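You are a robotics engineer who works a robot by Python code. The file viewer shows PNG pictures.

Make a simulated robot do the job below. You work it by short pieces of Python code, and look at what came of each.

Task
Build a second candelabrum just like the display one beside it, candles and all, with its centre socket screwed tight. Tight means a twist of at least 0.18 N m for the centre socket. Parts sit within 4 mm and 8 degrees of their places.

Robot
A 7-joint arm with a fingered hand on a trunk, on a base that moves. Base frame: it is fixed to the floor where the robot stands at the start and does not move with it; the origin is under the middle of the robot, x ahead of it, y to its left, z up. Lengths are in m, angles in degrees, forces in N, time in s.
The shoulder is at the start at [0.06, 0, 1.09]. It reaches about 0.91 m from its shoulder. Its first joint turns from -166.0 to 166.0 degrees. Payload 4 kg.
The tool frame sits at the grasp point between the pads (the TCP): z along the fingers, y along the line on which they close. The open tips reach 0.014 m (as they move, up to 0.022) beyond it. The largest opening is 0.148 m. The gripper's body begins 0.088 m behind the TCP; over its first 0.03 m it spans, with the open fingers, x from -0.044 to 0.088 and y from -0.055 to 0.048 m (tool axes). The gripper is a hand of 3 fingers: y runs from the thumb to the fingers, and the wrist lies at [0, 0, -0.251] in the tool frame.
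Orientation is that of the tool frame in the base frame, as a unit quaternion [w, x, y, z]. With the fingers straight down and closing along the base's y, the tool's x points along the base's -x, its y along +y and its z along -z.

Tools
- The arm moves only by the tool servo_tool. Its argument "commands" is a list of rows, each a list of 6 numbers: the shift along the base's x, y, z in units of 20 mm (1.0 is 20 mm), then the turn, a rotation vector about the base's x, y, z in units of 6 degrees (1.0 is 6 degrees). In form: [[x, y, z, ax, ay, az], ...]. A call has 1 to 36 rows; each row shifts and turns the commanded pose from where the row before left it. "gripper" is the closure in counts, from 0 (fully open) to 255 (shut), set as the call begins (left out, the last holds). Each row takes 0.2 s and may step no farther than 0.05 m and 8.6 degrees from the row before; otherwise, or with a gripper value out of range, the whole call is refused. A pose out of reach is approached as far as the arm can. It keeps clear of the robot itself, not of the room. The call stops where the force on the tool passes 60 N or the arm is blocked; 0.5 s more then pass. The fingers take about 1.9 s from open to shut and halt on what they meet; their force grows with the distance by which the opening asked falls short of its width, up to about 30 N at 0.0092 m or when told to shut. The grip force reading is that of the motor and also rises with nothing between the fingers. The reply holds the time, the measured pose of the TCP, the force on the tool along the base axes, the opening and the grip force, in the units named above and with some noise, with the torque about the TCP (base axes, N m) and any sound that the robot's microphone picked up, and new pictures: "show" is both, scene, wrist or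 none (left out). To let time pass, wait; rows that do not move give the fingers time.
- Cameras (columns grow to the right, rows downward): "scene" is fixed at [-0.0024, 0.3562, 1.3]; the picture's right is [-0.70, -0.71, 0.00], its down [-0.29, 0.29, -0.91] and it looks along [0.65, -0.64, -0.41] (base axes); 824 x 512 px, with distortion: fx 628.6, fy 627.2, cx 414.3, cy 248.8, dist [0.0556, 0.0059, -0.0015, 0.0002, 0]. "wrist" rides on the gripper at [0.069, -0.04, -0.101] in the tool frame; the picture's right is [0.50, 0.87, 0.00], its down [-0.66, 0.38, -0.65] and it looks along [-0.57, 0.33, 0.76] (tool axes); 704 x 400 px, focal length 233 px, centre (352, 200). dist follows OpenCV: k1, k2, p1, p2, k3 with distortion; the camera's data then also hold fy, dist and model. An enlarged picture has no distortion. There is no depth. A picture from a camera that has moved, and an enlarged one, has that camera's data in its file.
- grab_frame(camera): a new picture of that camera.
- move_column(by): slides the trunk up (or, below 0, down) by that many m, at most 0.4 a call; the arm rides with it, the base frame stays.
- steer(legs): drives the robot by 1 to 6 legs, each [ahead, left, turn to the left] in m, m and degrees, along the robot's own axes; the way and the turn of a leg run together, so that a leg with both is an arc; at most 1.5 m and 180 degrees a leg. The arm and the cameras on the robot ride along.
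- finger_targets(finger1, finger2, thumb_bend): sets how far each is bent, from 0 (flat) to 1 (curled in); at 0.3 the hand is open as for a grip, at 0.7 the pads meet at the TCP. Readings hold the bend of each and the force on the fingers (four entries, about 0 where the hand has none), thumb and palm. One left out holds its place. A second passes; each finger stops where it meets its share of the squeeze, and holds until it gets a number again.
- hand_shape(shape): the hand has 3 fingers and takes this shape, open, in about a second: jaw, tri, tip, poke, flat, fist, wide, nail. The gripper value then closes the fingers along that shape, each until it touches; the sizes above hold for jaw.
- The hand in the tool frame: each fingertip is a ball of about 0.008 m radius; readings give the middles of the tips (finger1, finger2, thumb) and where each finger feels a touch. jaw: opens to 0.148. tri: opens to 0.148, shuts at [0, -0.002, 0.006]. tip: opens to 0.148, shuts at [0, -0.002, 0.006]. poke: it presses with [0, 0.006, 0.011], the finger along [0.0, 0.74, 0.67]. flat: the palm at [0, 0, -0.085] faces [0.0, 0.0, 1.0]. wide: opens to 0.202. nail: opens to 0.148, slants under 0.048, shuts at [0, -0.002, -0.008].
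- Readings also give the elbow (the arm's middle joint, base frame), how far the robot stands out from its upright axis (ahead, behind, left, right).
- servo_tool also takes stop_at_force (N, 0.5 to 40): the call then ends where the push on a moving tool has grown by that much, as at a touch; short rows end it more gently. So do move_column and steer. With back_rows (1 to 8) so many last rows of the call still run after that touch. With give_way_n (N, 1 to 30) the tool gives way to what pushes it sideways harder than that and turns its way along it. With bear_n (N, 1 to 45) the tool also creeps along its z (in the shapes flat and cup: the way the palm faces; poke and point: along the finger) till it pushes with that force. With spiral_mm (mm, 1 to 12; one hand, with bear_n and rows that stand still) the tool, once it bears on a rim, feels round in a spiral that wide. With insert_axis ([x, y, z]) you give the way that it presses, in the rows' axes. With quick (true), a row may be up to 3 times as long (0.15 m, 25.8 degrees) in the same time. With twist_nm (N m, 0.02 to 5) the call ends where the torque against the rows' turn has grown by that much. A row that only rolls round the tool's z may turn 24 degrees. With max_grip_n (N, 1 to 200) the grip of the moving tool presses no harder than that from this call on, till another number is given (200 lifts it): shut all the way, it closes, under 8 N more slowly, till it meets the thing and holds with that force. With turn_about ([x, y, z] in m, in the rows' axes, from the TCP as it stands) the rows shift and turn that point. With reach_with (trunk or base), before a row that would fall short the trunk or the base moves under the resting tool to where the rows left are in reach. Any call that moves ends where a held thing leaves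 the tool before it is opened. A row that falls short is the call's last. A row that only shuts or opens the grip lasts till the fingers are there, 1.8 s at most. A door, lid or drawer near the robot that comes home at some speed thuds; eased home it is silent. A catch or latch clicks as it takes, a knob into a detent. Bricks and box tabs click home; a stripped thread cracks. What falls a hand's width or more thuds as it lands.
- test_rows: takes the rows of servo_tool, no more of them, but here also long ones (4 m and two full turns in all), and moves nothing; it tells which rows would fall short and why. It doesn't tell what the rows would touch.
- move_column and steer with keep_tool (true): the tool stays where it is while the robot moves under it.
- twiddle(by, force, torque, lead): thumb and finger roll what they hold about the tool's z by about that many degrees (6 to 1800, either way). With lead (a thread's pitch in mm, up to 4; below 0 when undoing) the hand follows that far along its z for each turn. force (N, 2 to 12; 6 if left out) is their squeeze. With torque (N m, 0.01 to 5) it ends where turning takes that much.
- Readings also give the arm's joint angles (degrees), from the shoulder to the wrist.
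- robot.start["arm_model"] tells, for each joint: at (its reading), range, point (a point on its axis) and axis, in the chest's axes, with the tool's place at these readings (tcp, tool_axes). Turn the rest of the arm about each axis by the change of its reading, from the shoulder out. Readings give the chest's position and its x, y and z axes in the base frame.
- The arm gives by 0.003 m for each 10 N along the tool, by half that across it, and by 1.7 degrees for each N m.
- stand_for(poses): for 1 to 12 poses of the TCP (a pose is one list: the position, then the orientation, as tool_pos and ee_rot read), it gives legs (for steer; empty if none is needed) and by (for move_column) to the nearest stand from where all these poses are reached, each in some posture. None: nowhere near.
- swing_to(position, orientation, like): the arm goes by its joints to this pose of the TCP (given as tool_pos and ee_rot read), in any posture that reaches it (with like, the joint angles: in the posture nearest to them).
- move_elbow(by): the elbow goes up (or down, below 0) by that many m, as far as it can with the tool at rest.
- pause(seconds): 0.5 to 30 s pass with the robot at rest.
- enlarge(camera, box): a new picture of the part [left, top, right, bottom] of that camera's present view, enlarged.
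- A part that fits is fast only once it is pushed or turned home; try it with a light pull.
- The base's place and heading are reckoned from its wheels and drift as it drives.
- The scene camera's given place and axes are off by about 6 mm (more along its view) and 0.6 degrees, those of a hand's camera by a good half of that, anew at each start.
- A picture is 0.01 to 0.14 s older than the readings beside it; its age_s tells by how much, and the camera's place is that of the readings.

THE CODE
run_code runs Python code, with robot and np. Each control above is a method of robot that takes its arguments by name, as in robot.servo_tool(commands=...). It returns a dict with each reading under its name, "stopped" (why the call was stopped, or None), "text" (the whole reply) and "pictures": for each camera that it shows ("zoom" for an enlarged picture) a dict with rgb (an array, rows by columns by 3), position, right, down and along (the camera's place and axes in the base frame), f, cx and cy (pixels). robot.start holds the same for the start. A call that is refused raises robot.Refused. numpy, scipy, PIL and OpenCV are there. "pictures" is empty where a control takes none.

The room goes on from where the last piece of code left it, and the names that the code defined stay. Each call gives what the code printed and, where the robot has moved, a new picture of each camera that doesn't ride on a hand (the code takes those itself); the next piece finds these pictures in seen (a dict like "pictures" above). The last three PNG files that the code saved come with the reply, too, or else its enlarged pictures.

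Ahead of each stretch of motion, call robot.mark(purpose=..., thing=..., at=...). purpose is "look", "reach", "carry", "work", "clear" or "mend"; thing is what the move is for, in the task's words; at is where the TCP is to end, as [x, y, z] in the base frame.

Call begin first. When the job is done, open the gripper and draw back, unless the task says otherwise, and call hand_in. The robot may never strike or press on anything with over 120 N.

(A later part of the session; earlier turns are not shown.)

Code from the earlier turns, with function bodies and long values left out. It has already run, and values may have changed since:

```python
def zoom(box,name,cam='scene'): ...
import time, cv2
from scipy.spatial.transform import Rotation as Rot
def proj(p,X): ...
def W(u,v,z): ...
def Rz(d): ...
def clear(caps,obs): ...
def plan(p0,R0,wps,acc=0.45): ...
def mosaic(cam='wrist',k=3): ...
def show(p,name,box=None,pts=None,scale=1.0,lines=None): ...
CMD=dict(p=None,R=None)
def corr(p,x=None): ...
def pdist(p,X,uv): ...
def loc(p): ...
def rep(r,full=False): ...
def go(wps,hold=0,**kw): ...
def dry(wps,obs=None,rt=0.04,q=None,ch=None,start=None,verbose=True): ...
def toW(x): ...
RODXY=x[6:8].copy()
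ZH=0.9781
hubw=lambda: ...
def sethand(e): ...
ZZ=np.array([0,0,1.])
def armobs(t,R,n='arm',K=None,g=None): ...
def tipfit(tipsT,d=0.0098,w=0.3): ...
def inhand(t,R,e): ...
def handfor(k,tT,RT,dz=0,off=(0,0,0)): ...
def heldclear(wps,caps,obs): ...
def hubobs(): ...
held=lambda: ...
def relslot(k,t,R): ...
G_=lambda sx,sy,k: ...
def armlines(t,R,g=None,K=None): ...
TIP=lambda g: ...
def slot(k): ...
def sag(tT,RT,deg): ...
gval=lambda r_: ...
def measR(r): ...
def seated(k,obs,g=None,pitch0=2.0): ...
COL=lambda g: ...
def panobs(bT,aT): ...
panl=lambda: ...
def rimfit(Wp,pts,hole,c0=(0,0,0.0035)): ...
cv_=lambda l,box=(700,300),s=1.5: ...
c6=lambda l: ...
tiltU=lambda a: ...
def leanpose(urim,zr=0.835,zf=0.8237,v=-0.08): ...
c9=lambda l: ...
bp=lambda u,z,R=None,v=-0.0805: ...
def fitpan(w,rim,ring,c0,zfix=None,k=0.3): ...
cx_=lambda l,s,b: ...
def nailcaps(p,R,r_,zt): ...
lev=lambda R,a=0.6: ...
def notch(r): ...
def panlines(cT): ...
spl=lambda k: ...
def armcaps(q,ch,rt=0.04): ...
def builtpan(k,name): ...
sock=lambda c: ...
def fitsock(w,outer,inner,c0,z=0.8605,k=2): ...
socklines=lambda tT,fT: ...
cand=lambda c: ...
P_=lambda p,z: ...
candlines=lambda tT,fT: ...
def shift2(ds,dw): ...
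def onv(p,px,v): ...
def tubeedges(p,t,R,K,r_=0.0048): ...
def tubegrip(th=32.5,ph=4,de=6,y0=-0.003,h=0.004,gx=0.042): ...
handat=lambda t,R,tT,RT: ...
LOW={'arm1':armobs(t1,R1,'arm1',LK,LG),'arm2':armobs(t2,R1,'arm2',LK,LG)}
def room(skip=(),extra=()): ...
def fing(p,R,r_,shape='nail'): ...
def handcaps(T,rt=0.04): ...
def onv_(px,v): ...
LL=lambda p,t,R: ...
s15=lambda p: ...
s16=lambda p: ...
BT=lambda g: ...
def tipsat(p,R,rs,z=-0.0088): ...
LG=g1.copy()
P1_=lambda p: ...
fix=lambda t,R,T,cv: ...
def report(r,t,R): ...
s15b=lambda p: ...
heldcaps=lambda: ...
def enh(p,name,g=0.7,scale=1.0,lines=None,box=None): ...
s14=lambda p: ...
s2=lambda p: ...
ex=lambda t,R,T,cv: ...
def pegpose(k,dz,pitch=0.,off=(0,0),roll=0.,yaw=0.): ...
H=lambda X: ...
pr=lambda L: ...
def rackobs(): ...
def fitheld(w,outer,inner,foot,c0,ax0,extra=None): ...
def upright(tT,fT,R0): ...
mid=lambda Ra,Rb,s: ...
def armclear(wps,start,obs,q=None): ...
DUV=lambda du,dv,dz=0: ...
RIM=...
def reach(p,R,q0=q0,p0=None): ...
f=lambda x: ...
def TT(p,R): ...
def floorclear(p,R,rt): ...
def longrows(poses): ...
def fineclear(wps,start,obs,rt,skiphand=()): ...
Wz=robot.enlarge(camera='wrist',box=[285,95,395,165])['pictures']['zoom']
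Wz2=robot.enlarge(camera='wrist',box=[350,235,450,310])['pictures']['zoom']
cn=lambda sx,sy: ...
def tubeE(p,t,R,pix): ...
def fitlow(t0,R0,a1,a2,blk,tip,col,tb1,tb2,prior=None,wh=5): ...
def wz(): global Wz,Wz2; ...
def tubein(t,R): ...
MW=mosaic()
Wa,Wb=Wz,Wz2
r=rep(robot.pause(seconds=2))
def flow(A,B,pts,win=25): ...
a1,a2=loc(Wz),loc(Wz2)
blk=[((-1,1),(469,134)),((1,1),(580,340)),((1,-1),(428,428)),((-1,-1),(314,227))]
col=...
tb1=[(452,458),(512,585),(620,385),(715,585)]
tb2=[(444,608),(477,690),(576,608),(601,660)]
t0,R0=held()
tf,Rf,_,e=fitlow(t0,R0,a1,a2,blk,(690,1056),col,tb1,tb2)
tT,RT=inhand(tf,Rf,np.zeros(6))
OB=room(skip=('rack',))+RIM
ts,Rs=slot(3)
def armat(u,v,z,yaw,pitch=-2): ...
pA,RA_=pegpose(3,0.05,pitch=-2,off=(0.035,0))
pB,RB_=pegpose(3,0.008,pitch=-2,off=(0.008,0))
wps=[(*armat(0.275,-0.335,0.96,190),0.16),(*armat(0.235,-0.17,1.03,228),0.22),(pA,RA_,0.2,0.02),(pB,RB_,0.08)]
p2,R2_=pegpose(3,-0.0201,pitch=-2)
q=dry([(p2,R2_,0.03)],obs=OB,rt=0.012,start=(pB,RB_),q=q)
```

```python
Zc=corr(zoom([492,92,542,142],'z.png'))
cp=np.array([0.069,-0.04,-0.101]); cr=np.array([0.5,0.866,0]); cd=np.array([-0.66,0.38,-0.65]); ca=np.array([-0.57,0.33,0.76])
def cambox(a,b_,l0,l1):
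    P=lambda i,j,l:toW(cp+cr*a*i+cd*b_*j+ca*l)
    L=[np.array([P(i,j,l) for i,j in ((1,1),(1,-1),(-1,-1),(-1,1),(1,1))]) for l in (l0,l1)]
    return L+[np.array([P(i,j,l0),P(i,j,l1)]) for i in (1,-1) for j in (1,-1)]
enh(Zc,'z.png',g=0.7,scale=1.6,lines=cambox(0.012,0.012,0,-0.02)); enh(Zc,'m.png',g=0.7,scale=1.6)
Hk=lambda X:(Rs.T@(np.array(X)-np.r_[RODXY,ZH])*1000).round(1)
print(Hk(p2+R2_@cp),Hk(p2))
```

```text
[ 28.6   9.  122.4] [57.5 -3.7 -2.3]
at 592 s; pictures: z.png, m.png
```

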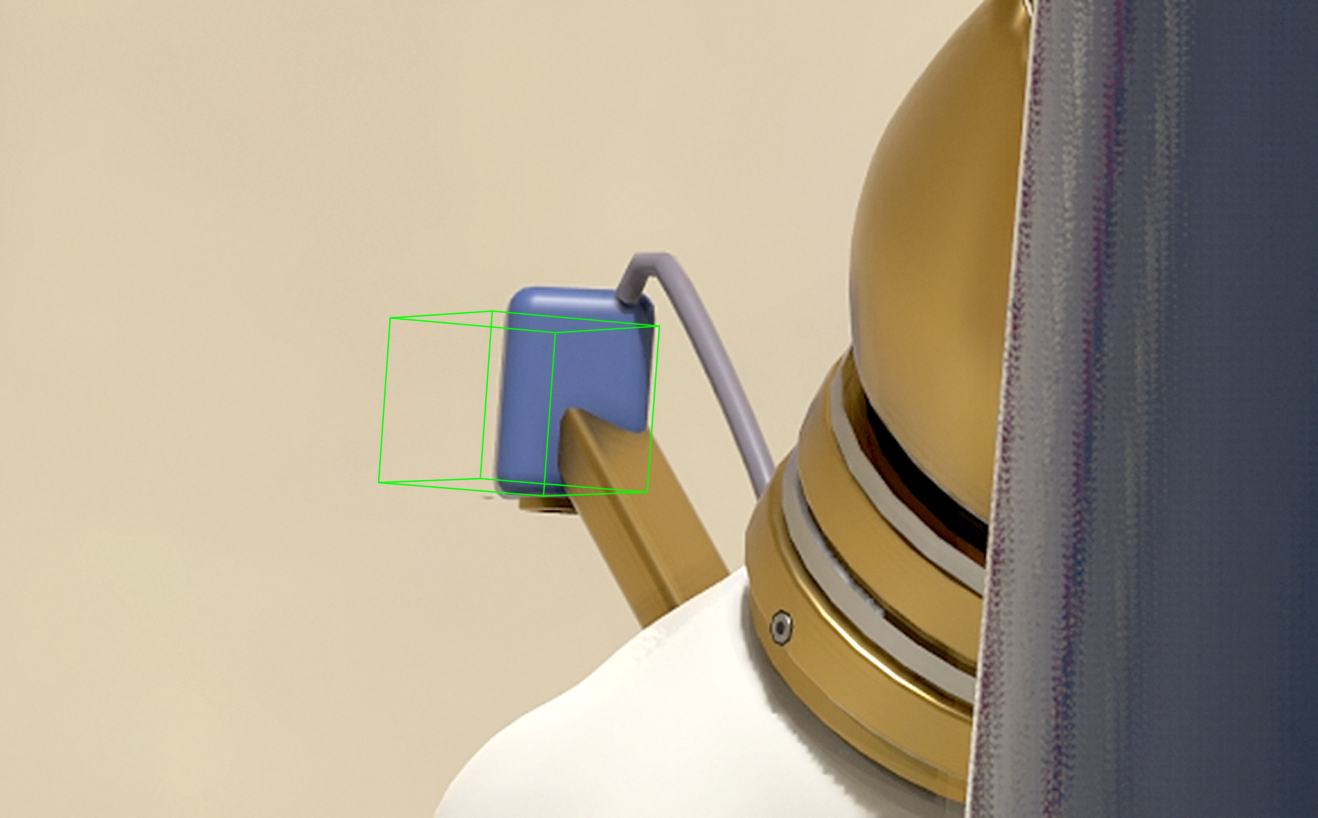

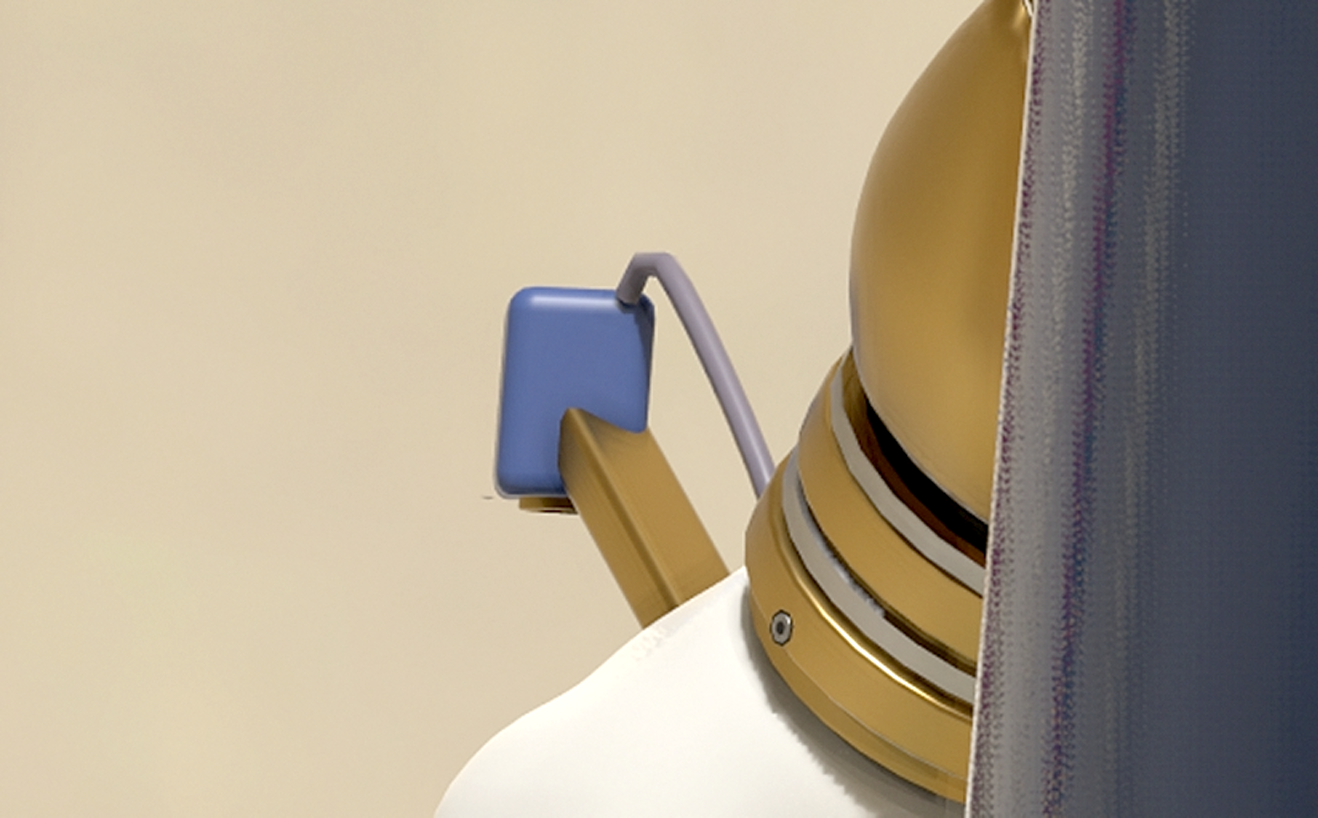

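```python
def camgap(p,R,hw=0.0098,ln=0.027):
    P=np.array([p+R@(cp+cr*hw*i+cd*hw*j-ca*l) for i in np.linspace(-1,1,7) for j in np.linspace(-1,1,7) for l in (0,ln/2,ln)])
    return round(float((np.linalg.norm(P[:,:2]-RODXY,axis=1).min()-0.0102)*1000),1)
for pit in (-2,-1,0,1):
    print(pit,[camgap(*pegpose(3,-0.02,pitch=pit,roll=ro)) for ro in (0,-1.5,-3)])
pA,RA_=pegpose(3,0.045,pitch=-1,off=(0.045,0)); pB,RB_=pegpose(3,0.009,pitch=-1,off=(0.014,0))
wps=[(*armat(0.275,-0.335,0.96,190,-1),0.16),(*armat(0.235,-0.17,1.03,228,-1),0.22),(pA,RA_,0.2,0.02),(pB,RB_,0.07)]
print(min(camgap(p_,R_) for p_,R_ in plan(CMD['p'],CMD['R'],wps))); heldclear(wps,heldcaps(),[o for o in OB if o[0]!='arack'])
r=go(wps); print(r['finger forces'])
wz(); MW=mosaic(); show(loc(MW),'m2.png',box=[500,0,1600,1100],scale=1.0,lines=LL(loc(MW),*held())+hubw())
ZS=corr(zoom([385,95,505,255],'z.png')); enh(ZS,'z.png',g=0.7,scale=2,lines=cambox(0.0098,0.0098,0,-0.027)+LL(ZS,*held()))
```

```text
-2 [1.6, 4.9, 8.7]
-1 [3.8, 6.7, 10.2]
0 [6.3, 8.8, 11.9]
1 [8.8, 11.1, 13.9]
16.5
 held clear (np.float64(0.0084), 'heldblk', 'hub')
t 596.9 stop  | uv [0.0992 0.0419 0.9995] F [-0.1, 0.6, -0.8] T [0.02, -0.01, 0.01] gap 0.0111 grip 10.2 ff [12.3, 9.2, 3.3, 0.0] 
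  q [73.8, 89.2, 113.0, 115.8, 120.5, -93.1, -108.4] tips [[0.0121, 0.0077, -0.01], [-0.0087, 0.001, -0.0121], [-0.0002, -0.0118, -0.0097]] touch [[0.0079, 0.0051, -0.0071], [-0.0014, 0.0015, -0.0053], [0.0039, -0.0069, -0.007]]
  cmd-meas mm [3.3 2.4 3.8] deg [ 0.48 -0.41  0.51]
[12.3, 9.2, 0.0, 0.0, 3.3, 0.0]
at 597 s; pictures: scene, m.png, m2.png, z.png
```

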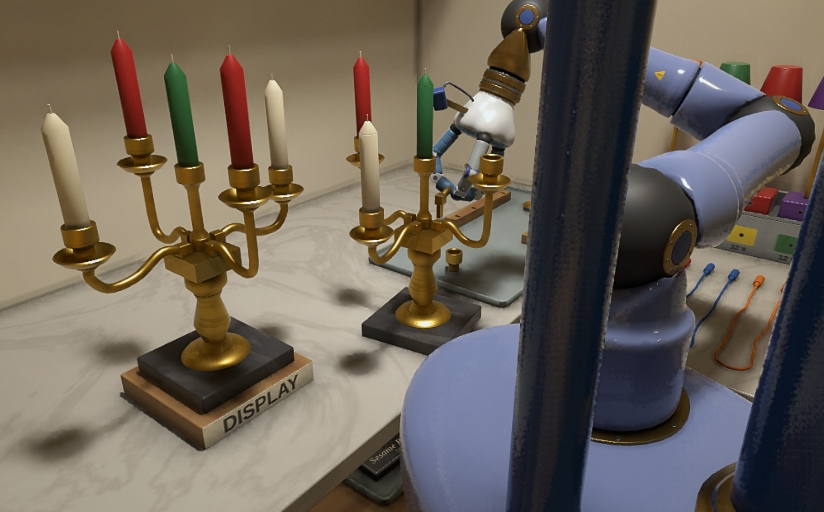

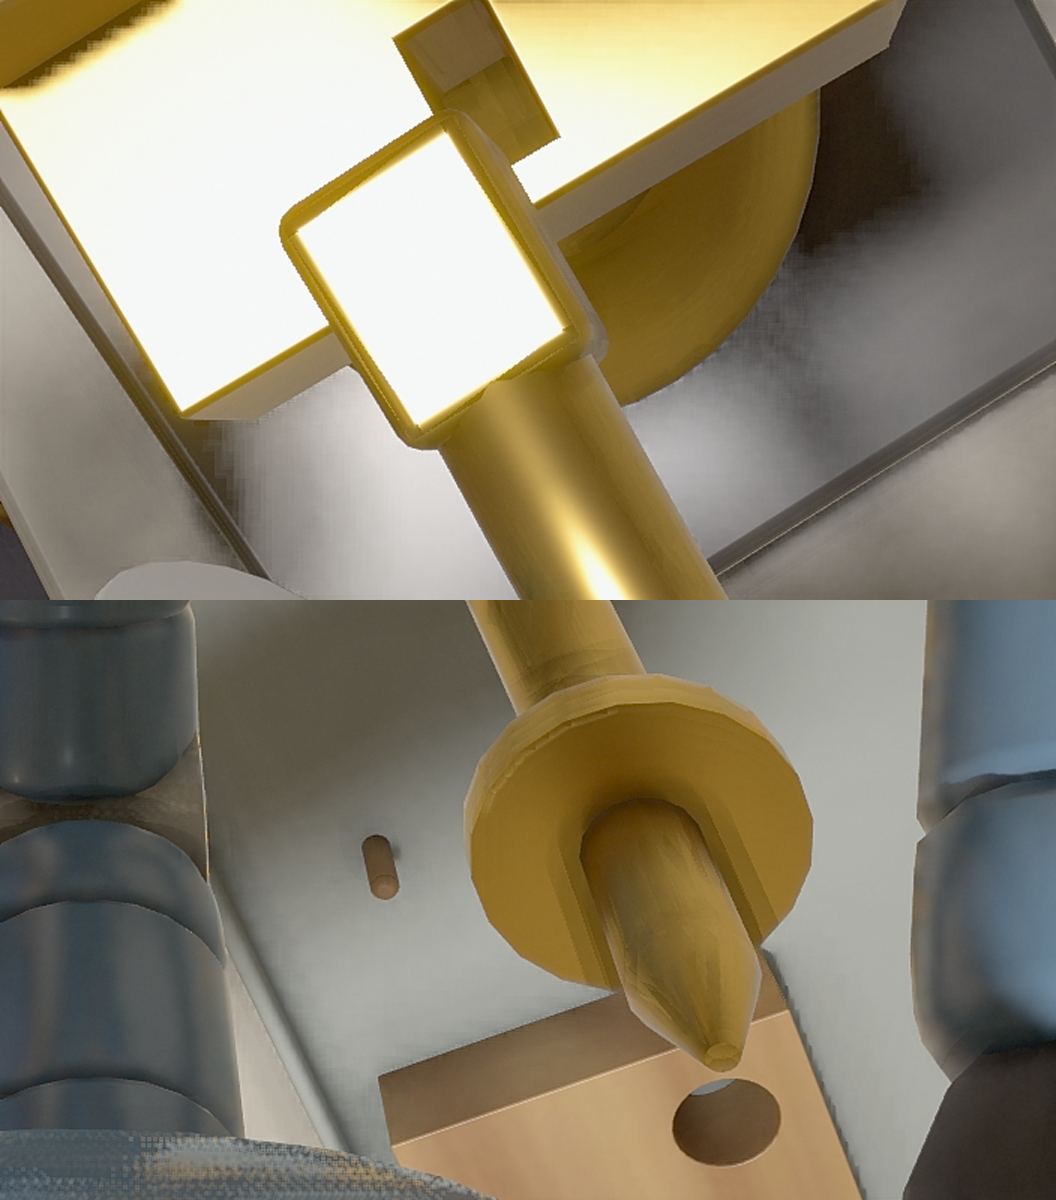

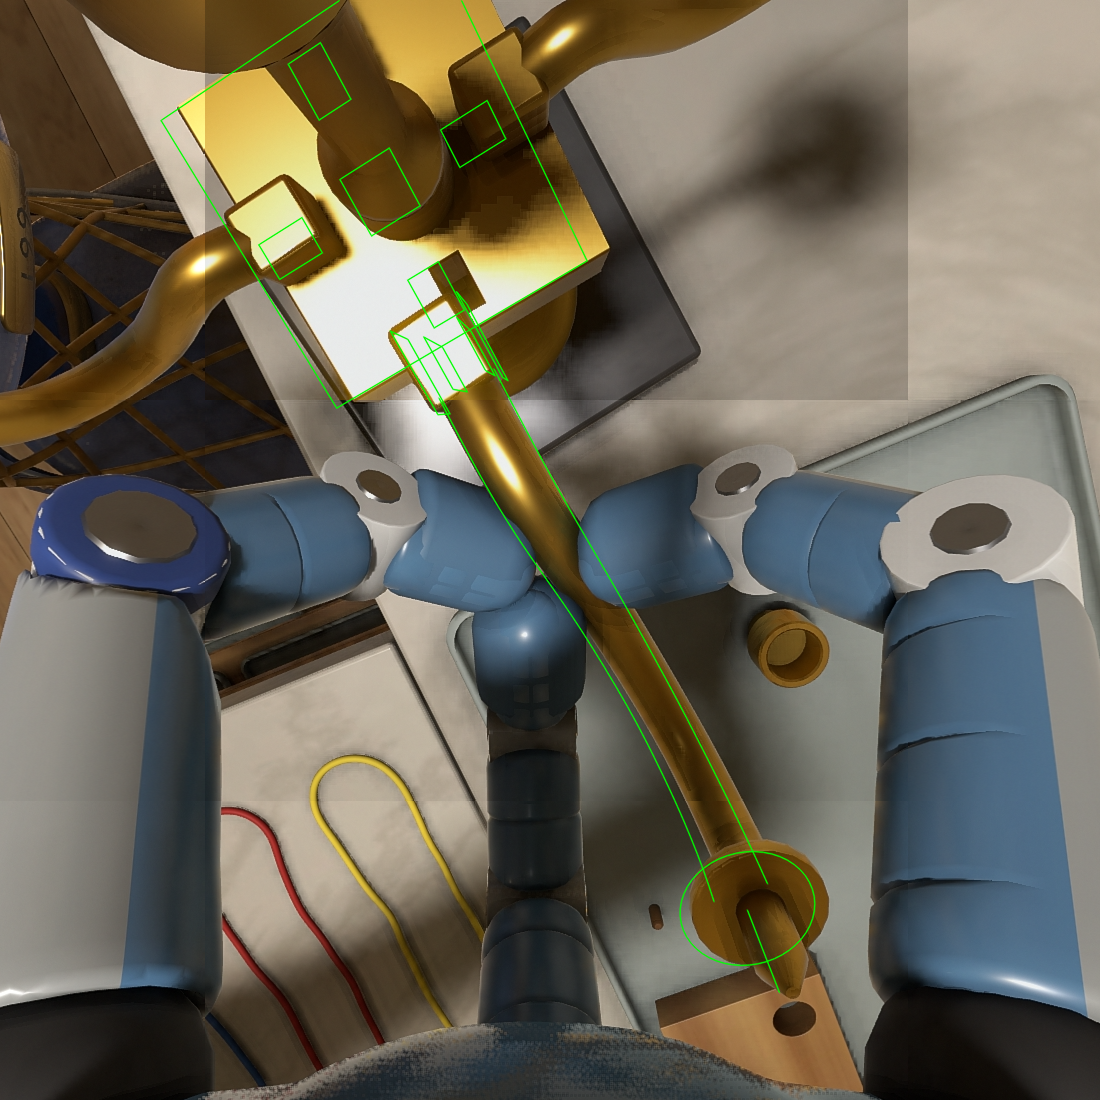

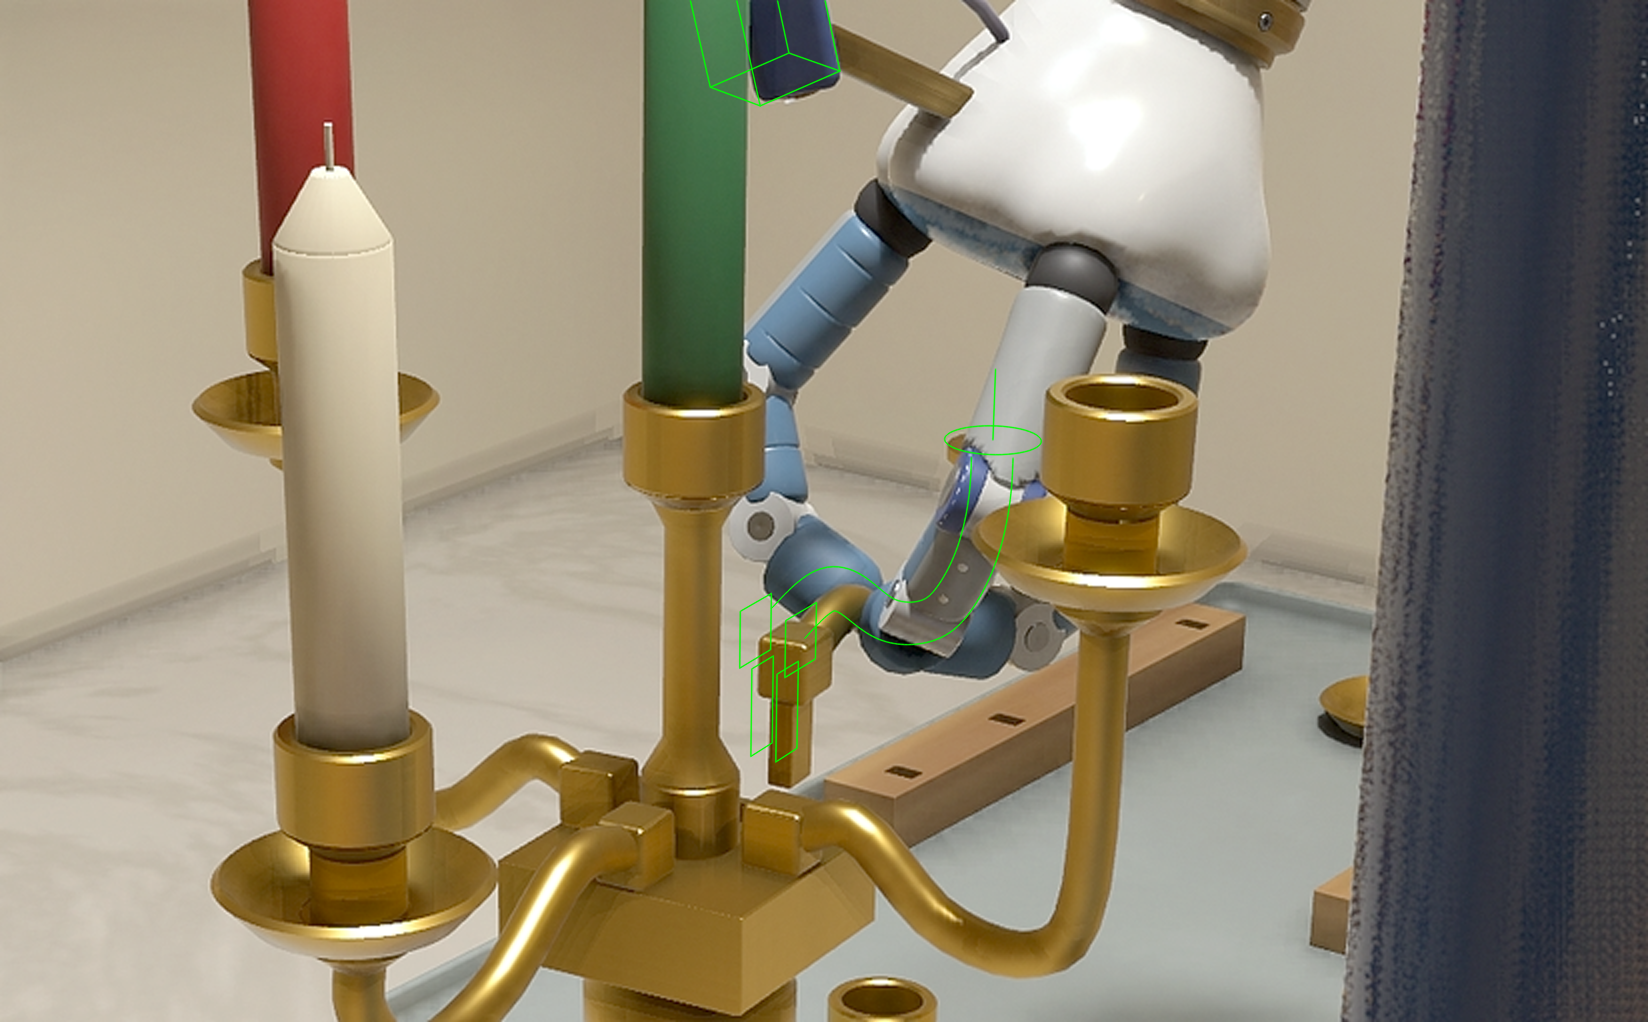

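```python
Wh=robot.enlarge(camera='wrist',box=[215,10,385,145])['pictures']['zoom']; enh(loc(Wh),'m2.png',g=0.9,scale=2.2)
Zp=corr(zoom([422,185,458,225],'z.png')); enh(Zp,'z.png',g=0.7,scale=1.6)
Zk=corr(zoom([415,72,475,122],'m.png')); enh(Zk,'m.png',g=0.6,scale=1.3)
```

```text
at 597 s; pictures: m2.png, z.png, m.png
```

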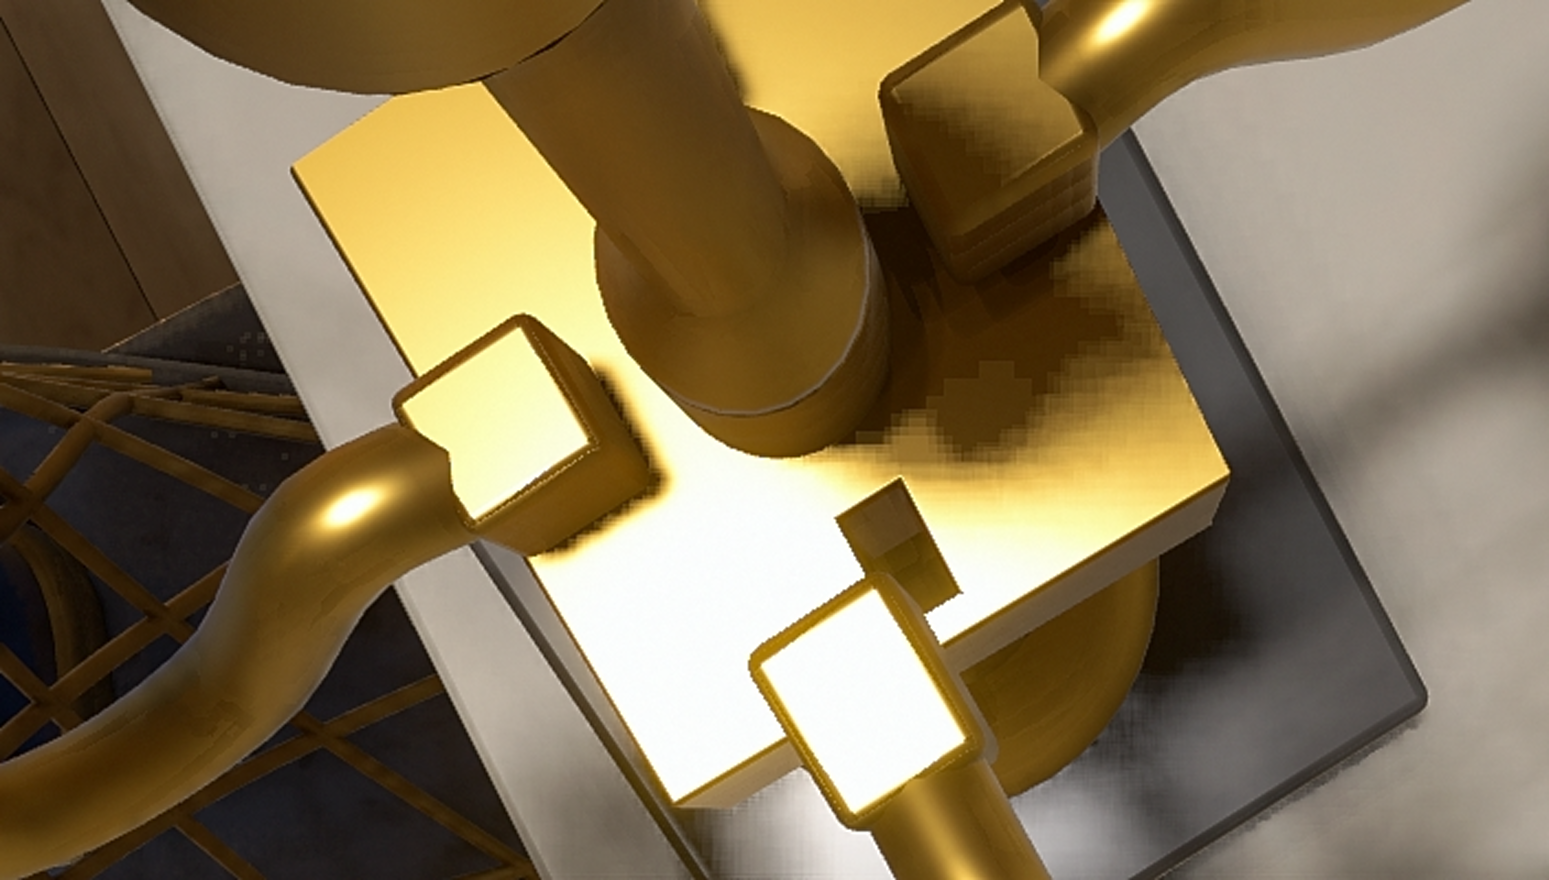

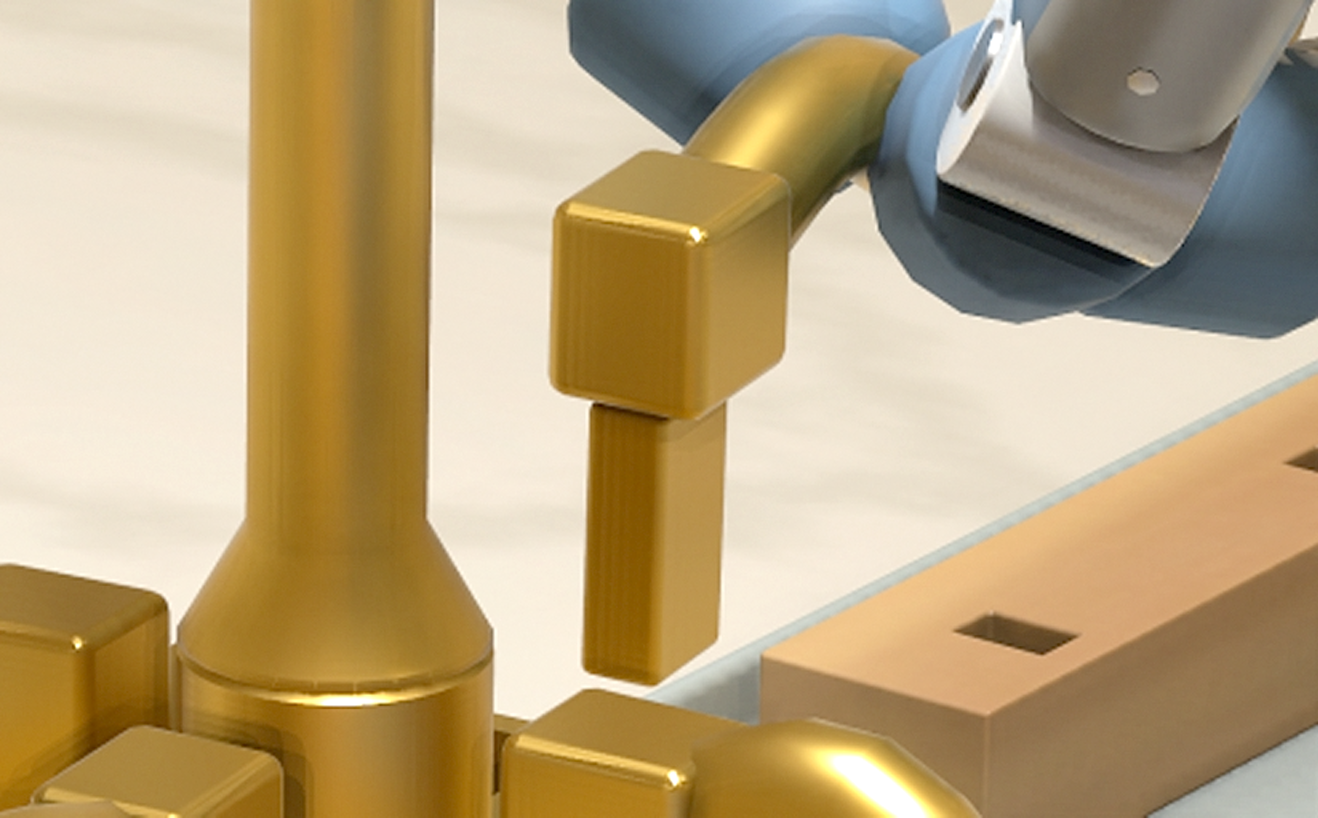

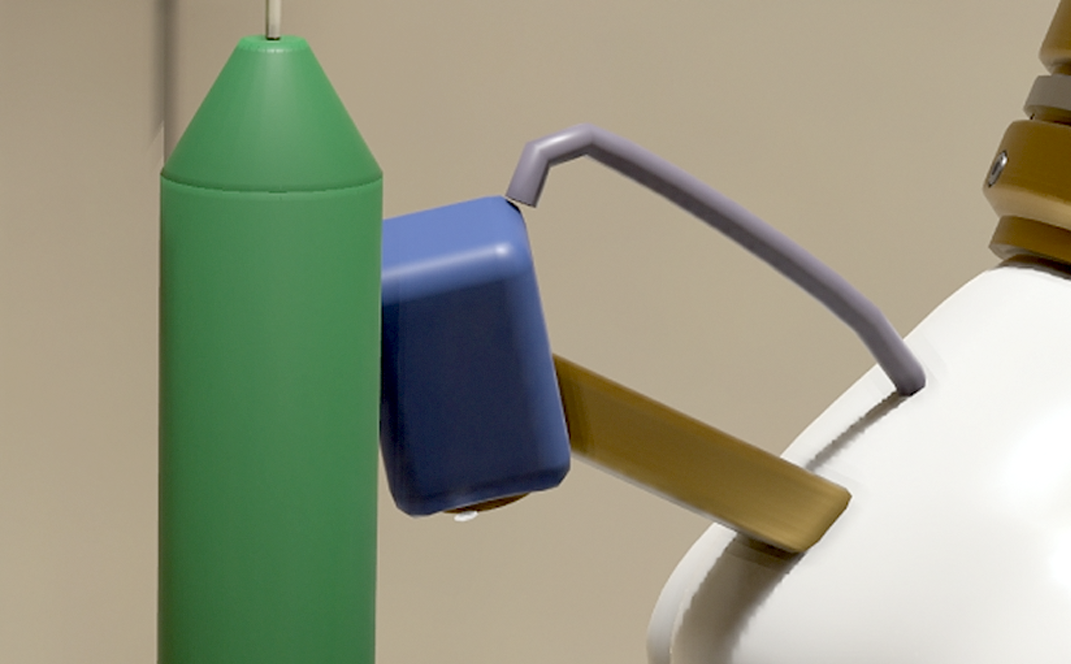

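```python
a1,a2,ah=loc(Wz),loc(Wz2),loc(Wh)
blk=[((-1,1),(446,130)),((1,1),(566,329)),((1,-1),(418,426)),((-1,-1),(297,233))]
col=[(470,870),(484,915),(520,957),(570,982),(770,935),(802,885),(812,830),(796,780),(750,733),(680,705),(600,708),(535,745),(487,800)]
tb1=[(445,458),(512,585),(603,378),(710,580)]; tb2=[(469,608),(505,690),(612,608),(638,660)]
HK=lambda x,y,z=0:np.r_[RODXY,ZH]+Rs@np.array([x,y,z])
h=0.0292; s22=lambda p:np.array(p,float)/2.2
hubpts=[(HK(h,-h),(675,804)),(HK(h,h),(1229,472)),(HK(-h,-h),(292,169)),(HK(0.016,-0.0035),(836,517)),(HK(0.016,0.0035),(901,477)),(HK(0.0262,0.0035),(962,592))]
gx_,gy_=LG[3]-0.0002,LG[4]-0.0002
def lined(p,A,B,px):
    a,b_=proj(p,[A,B]); d=(b_-a)/np.linalg.norm(b_-a); return float((np.array(px)-a)@[d[1],-d[0]])/p['f']*((A-p['position'])@p['along'])
def prior(t,R,T,cv):
    o=[pdist(cv(ah),X,s22(px)) for X,px in hubpts]
    P=lambda sx,sy,z:t+R@[sx*gx_,sy*gy_,z]
    o+=[pdist(Zp,P(-1,1,-LG[5]),s16((583,670))),pdist(Zp,P(-1,-1,-LG[5]),s16((657,686))),pdist(Zp,P(1,-1,-LG[5]),s16((718,640)))]
    o.append([2*lined(Zp,P(-1,1,0),P(-1,1,-0.02),s16((590,410))),2*lined(Zp,P(1,-1,0),P(1,-1,-0.02),s16((726,410))),2*lined(Zp,P(-1,1,0),P(-1,1,-0.02),s16((583,660))),2*lined(Zp,P(1,-1,0),P(1,-1,-0.02),s16((718,630)))])
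    return np.concatenate(o)
t0,R0=held()
tf,Rf,_,e=fitlow(t0,R0,a1,a2,blk,(722,1055),col,tb1,tb2,prior=prior,wh=0.03)
relslot(3,tf,Rf)
tTn,RTn=inhand(tf,Rf,e); print('change in hand',np.degrees(Rot.from_matrix(RT.T@RTn).as_rotvec()).round(1))
```

```text
arm [0.0971 0.0809 1.0021] axes(uv)
 [[ 0.124  0.992 -0.037]
 [-0.991  0.126  0.051]
 [ 0.055  0.031  0.998]] 
 hand err [-4.5 -0.6 -3.6] [ 0.27  0.39 -0.14] g [  6.6   5.6  12.8   4.6   3.1  20.1 100.7  40.1   4.8  23.2  11.1   1.1] 
 res [ 0.1 -0.2  0.   0.1 -0.  -0.1  0.1 -0.4 -0.6  0.2  0.   0.1  0.1  0.1 -0.  -0.   0.1  0.1  0.   0.  -0.  -0.3 -0.2  0.2  0.3  0.1 -0.1  0.6  0.4 -0.   0.1
 -0.2  0.1  0.3  0.2 -0.6 -0.4 -0.1  0.6  0.2  0.5 -0.   0.1  0.  -0.2  0.1 -0.   0.1 -0.1  0.1 -0.1 -0.1 -0.3]
peg end in slot frame mm [14.  -4.   3.9] root [12.9 -4.7 24. ] turn deg [ 1.8 -3.1  1.7]
in tool t [ 0.0203 -0.0287  0.0132] axes
 [[-0.406  0.837  0.367]
 [ 0.814  0.513 -0.27 ]
 [-0.415  0.189 -0.89 ]] tilt in hand 27.1 tilt world 3.6 tips in arm [[0.0426, 0.0075, 0.0079], [0.0464, -0.0138, 0.0039], [0.0316, -0.0128, 0.0083]]
change in hand [ 2.1 -2.5  1.8]
at 597 s; pictures: none, as the robot has not moved
```

```python
tT,RT=tTn,RTn; sethand(e)
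p1,R1_=pegpose(3,0.0035,pitch=-1.3,roll=-0.3); print('gap',camgap(CMD['p'],CMD['R']),camgap(p1,R1_),(p1-CMD['p'])*1000)
dry([(p1,R1_,0.03)],obs=[o for o in OB if o[0]!='Ccandle'],rt=0.012)
if camgap(p1,R1_)>6:
    r=go([(0.5*(p1+CMD['p'])+ZZ*0.0015,mid(CMD['R'],R1_,0.6),0.03,0.004),(p1,R1_,0.02)],stop_at_force=4)
    wz()
    Wh=robot.enlarge(camera='wrist',box=[215,20,385,155])['pictures']['zoom']; enh(loc(Wh),'m2.png',g=0.9,scale=2.2,lines=hubw()+LL(loc(Wh),*held()))
    Zp=corr(zoom([418,185,454,225],'z.png')); enh(Zp,'z.png',g=0.7,scale=1.6,lines=LL(Zp,*held())[2:])
```

```text
gap 16.0 12.8 [ 0.218  13.9837 -1.4449]
rows 4 ikerr 0.0000 clear 0.0213 ('thp', 'Apan') q_end [  72.   88.  112.  116.  122.  -92. -103.] elbow [-0.238 -0.103  1.114] margin [91. 29. 34. 31. 42. 22. 66.] maxstep 1.0
 test: every row is in reach
t 598.4 stop  | uv [0.1004 0.0562 0.999 ] F [0.4, 0.1, -1.3] T [0.02, 0.01, -0.02] gap 0.0111 grip 10.7 ff [12.2, 9.1, 3.2, 0.0] 
  q [72.5, 88.7, 112.1, 116.0, 122.1, -92.2, -104.8] tips [[0.0121, 0.0077, -0.01], [-0.0087, 0.001, -0.0121], [-0.0002, -0.0118, -0.0097]] touch [[0.0079, 0.0051, -0.0079], [-0.0018, 0.0024, -0.0045], [0.0038, -0.0074, -0.0068]]
  cmd-meas mm [-1.3  1.2  0.1] deg [ 0.55 -0.87  0.77]
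at 598 s; pictures: scene, m.png, m2.png, z.png
```

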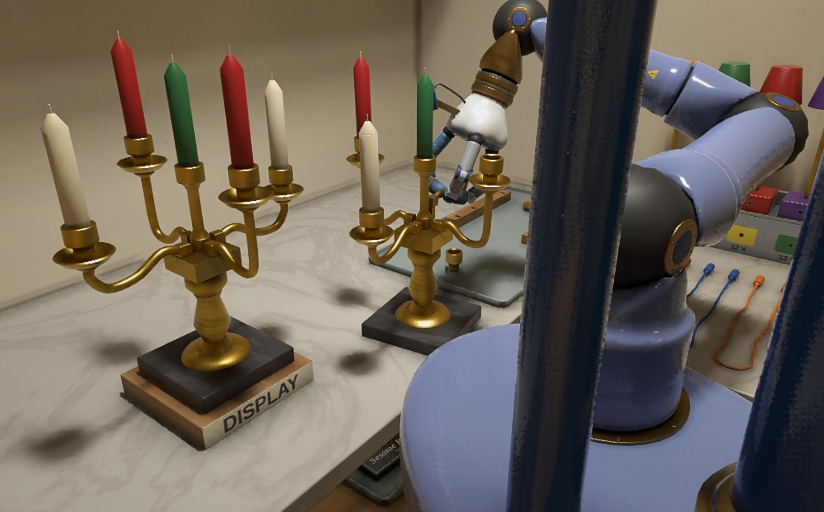

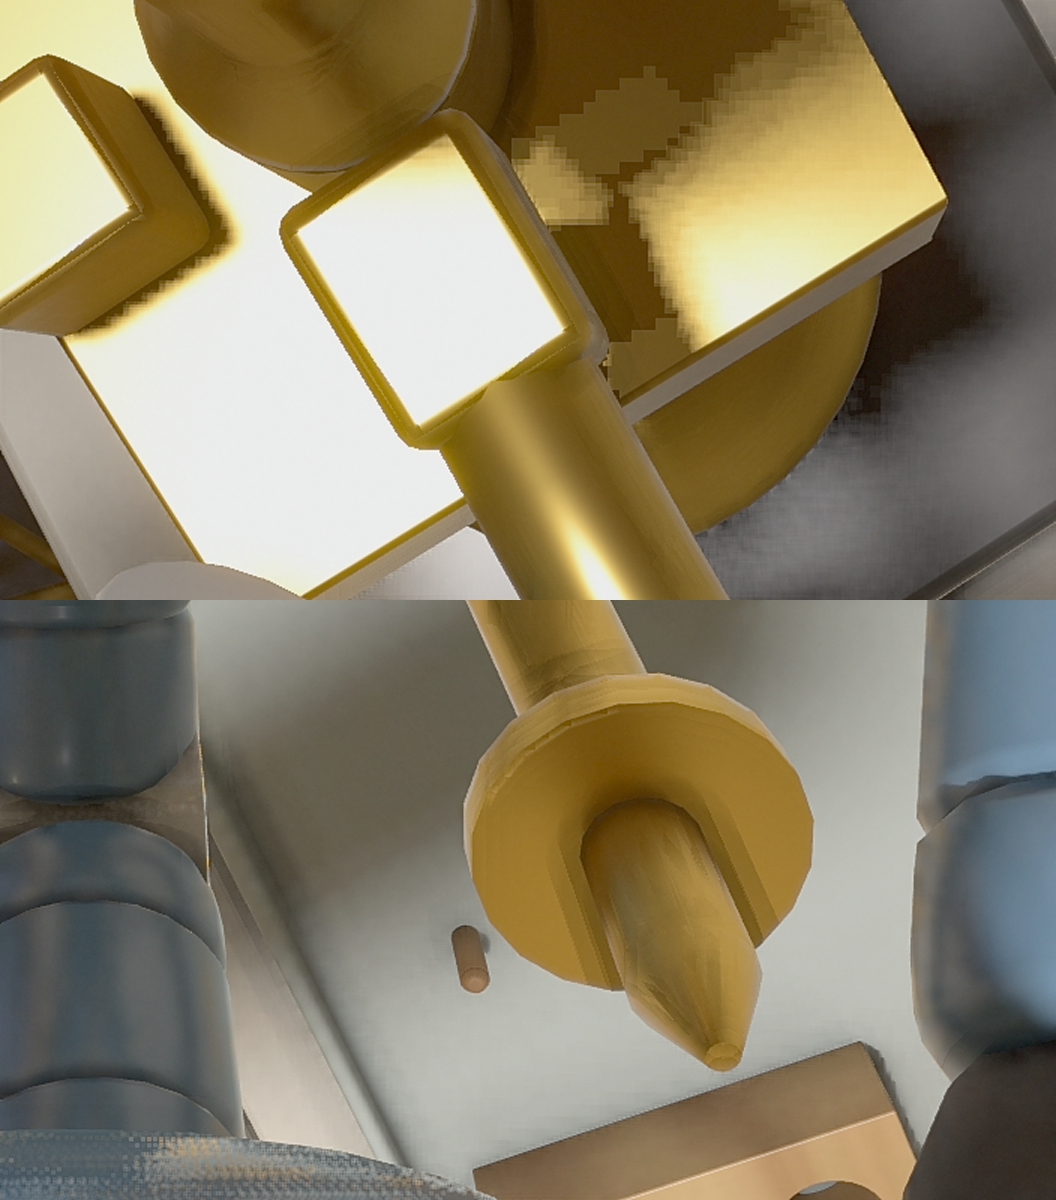

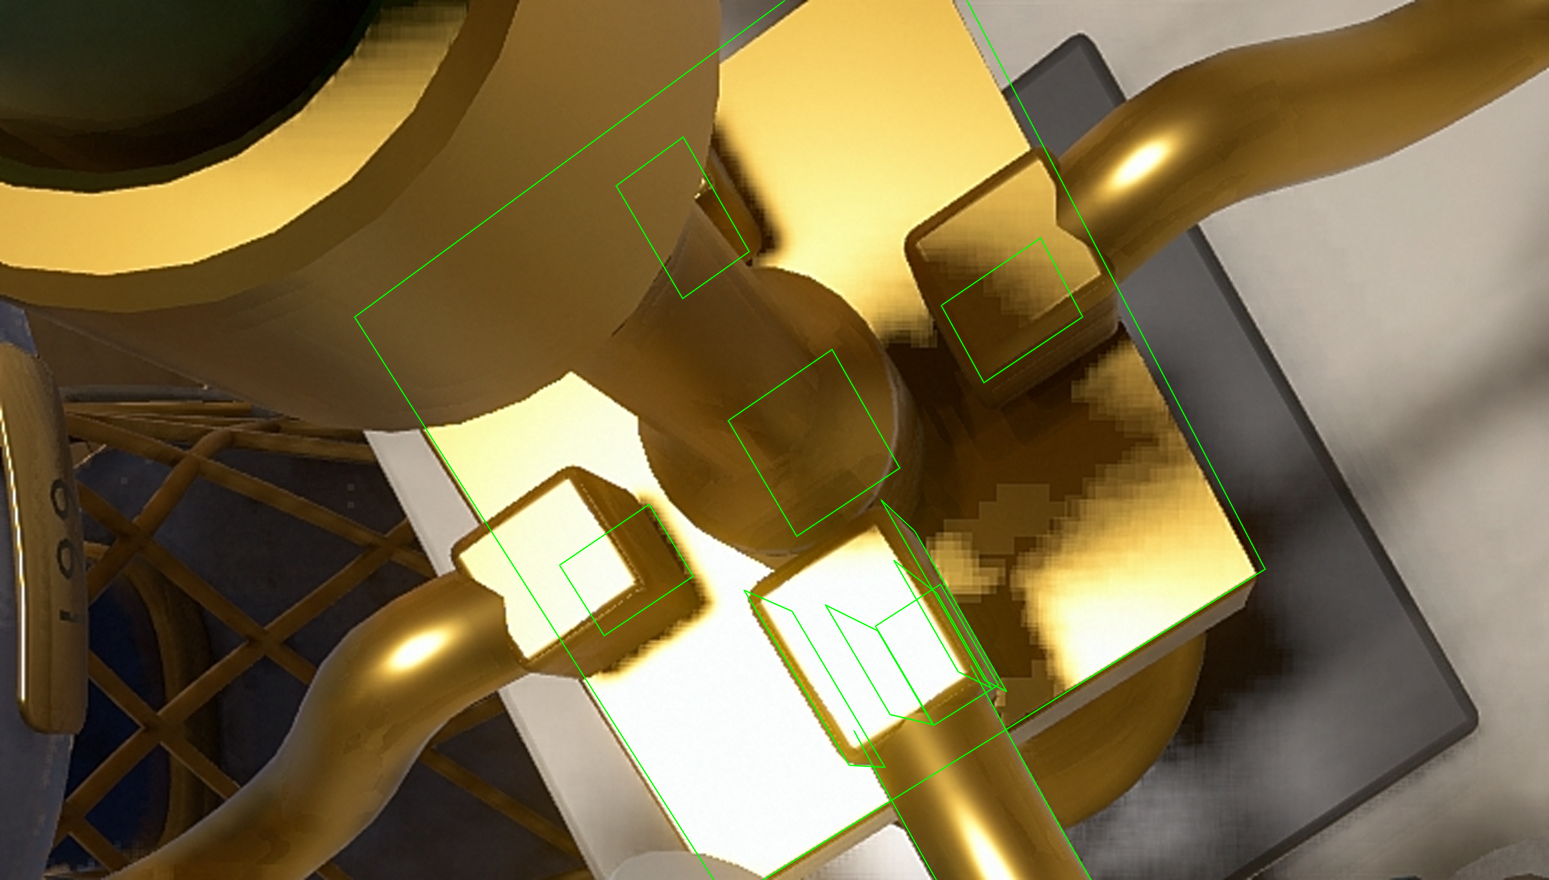

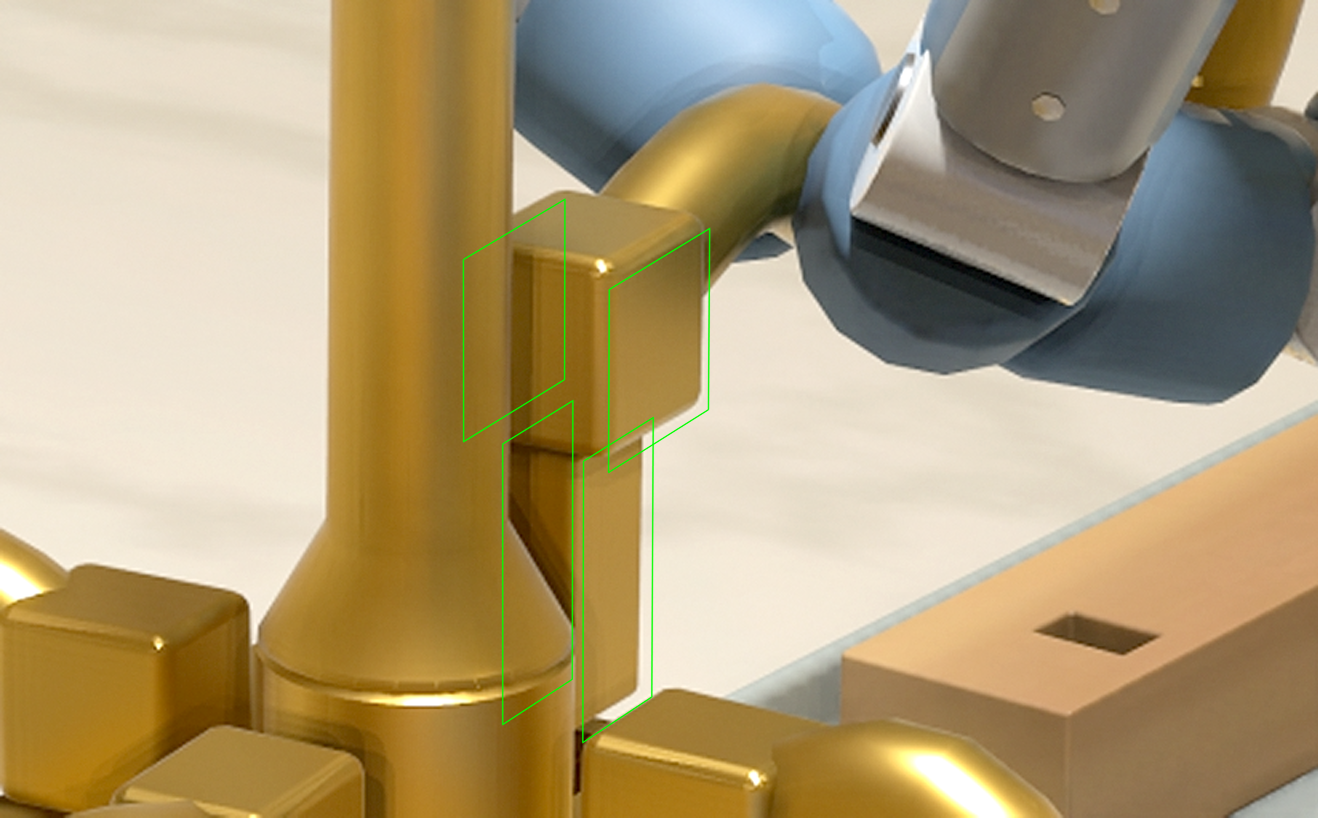

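```python
e=np.r_[Rs@np.array([-0.0002,0.0008,0.0006]),0,0,0]; sethand(e)
p1,R1_=pegpose(3,0.0015,pitch=-1.3,roll=-0.3); print(camgap(p1,R1_))
r=go([(p1,R1_,0.012)],stop_at_force=3)
Wh=robot.enlarge(camera='wrist',box=[255,65,385,170])['pictures']['zoom']; enh(loc(Wh),'m2.png',g=0.9,scale=2.2,lines=hubw()[:1]+LL(loc(Wh),*held())[2:4])
Zp=corr(zoom([418,190,454,230],'z.png')); enh(Zp,'z.png',g=0.7,scale=1.6,lines=LL(Zp,*held())[2:]+hubw()[:1])
```

```text
12.8
t 599.3 stop  | uv [0.1002 0.0552 0.9966] F [0.8, -0.4, -1.8] T [0.01, -0.05, -0.01] gap 0.0116 grip 9.6 ff [10.3, 7.8, 1.8, 0.0] 
  q [72.7, 88.9, 111.8, 116.3, 121.9, -92.0, -104.9] tips [[0.0121, 0.0077, -0.01], [-0.0085, 0.002, -0.0105], [0.0003, -0.0116, -0.0091]] touch [[0.0067, 0.0055, -0.0059], [-0.0017, 0.0031, -0.004], [0.0045, -0.0089, -0.007]]
  cmd-meas mm [-0.4  1.7  0.2] deg [ 0.62 -0.94  0.68]
at 599 s; pictures: scene, m2.png, z.png
```

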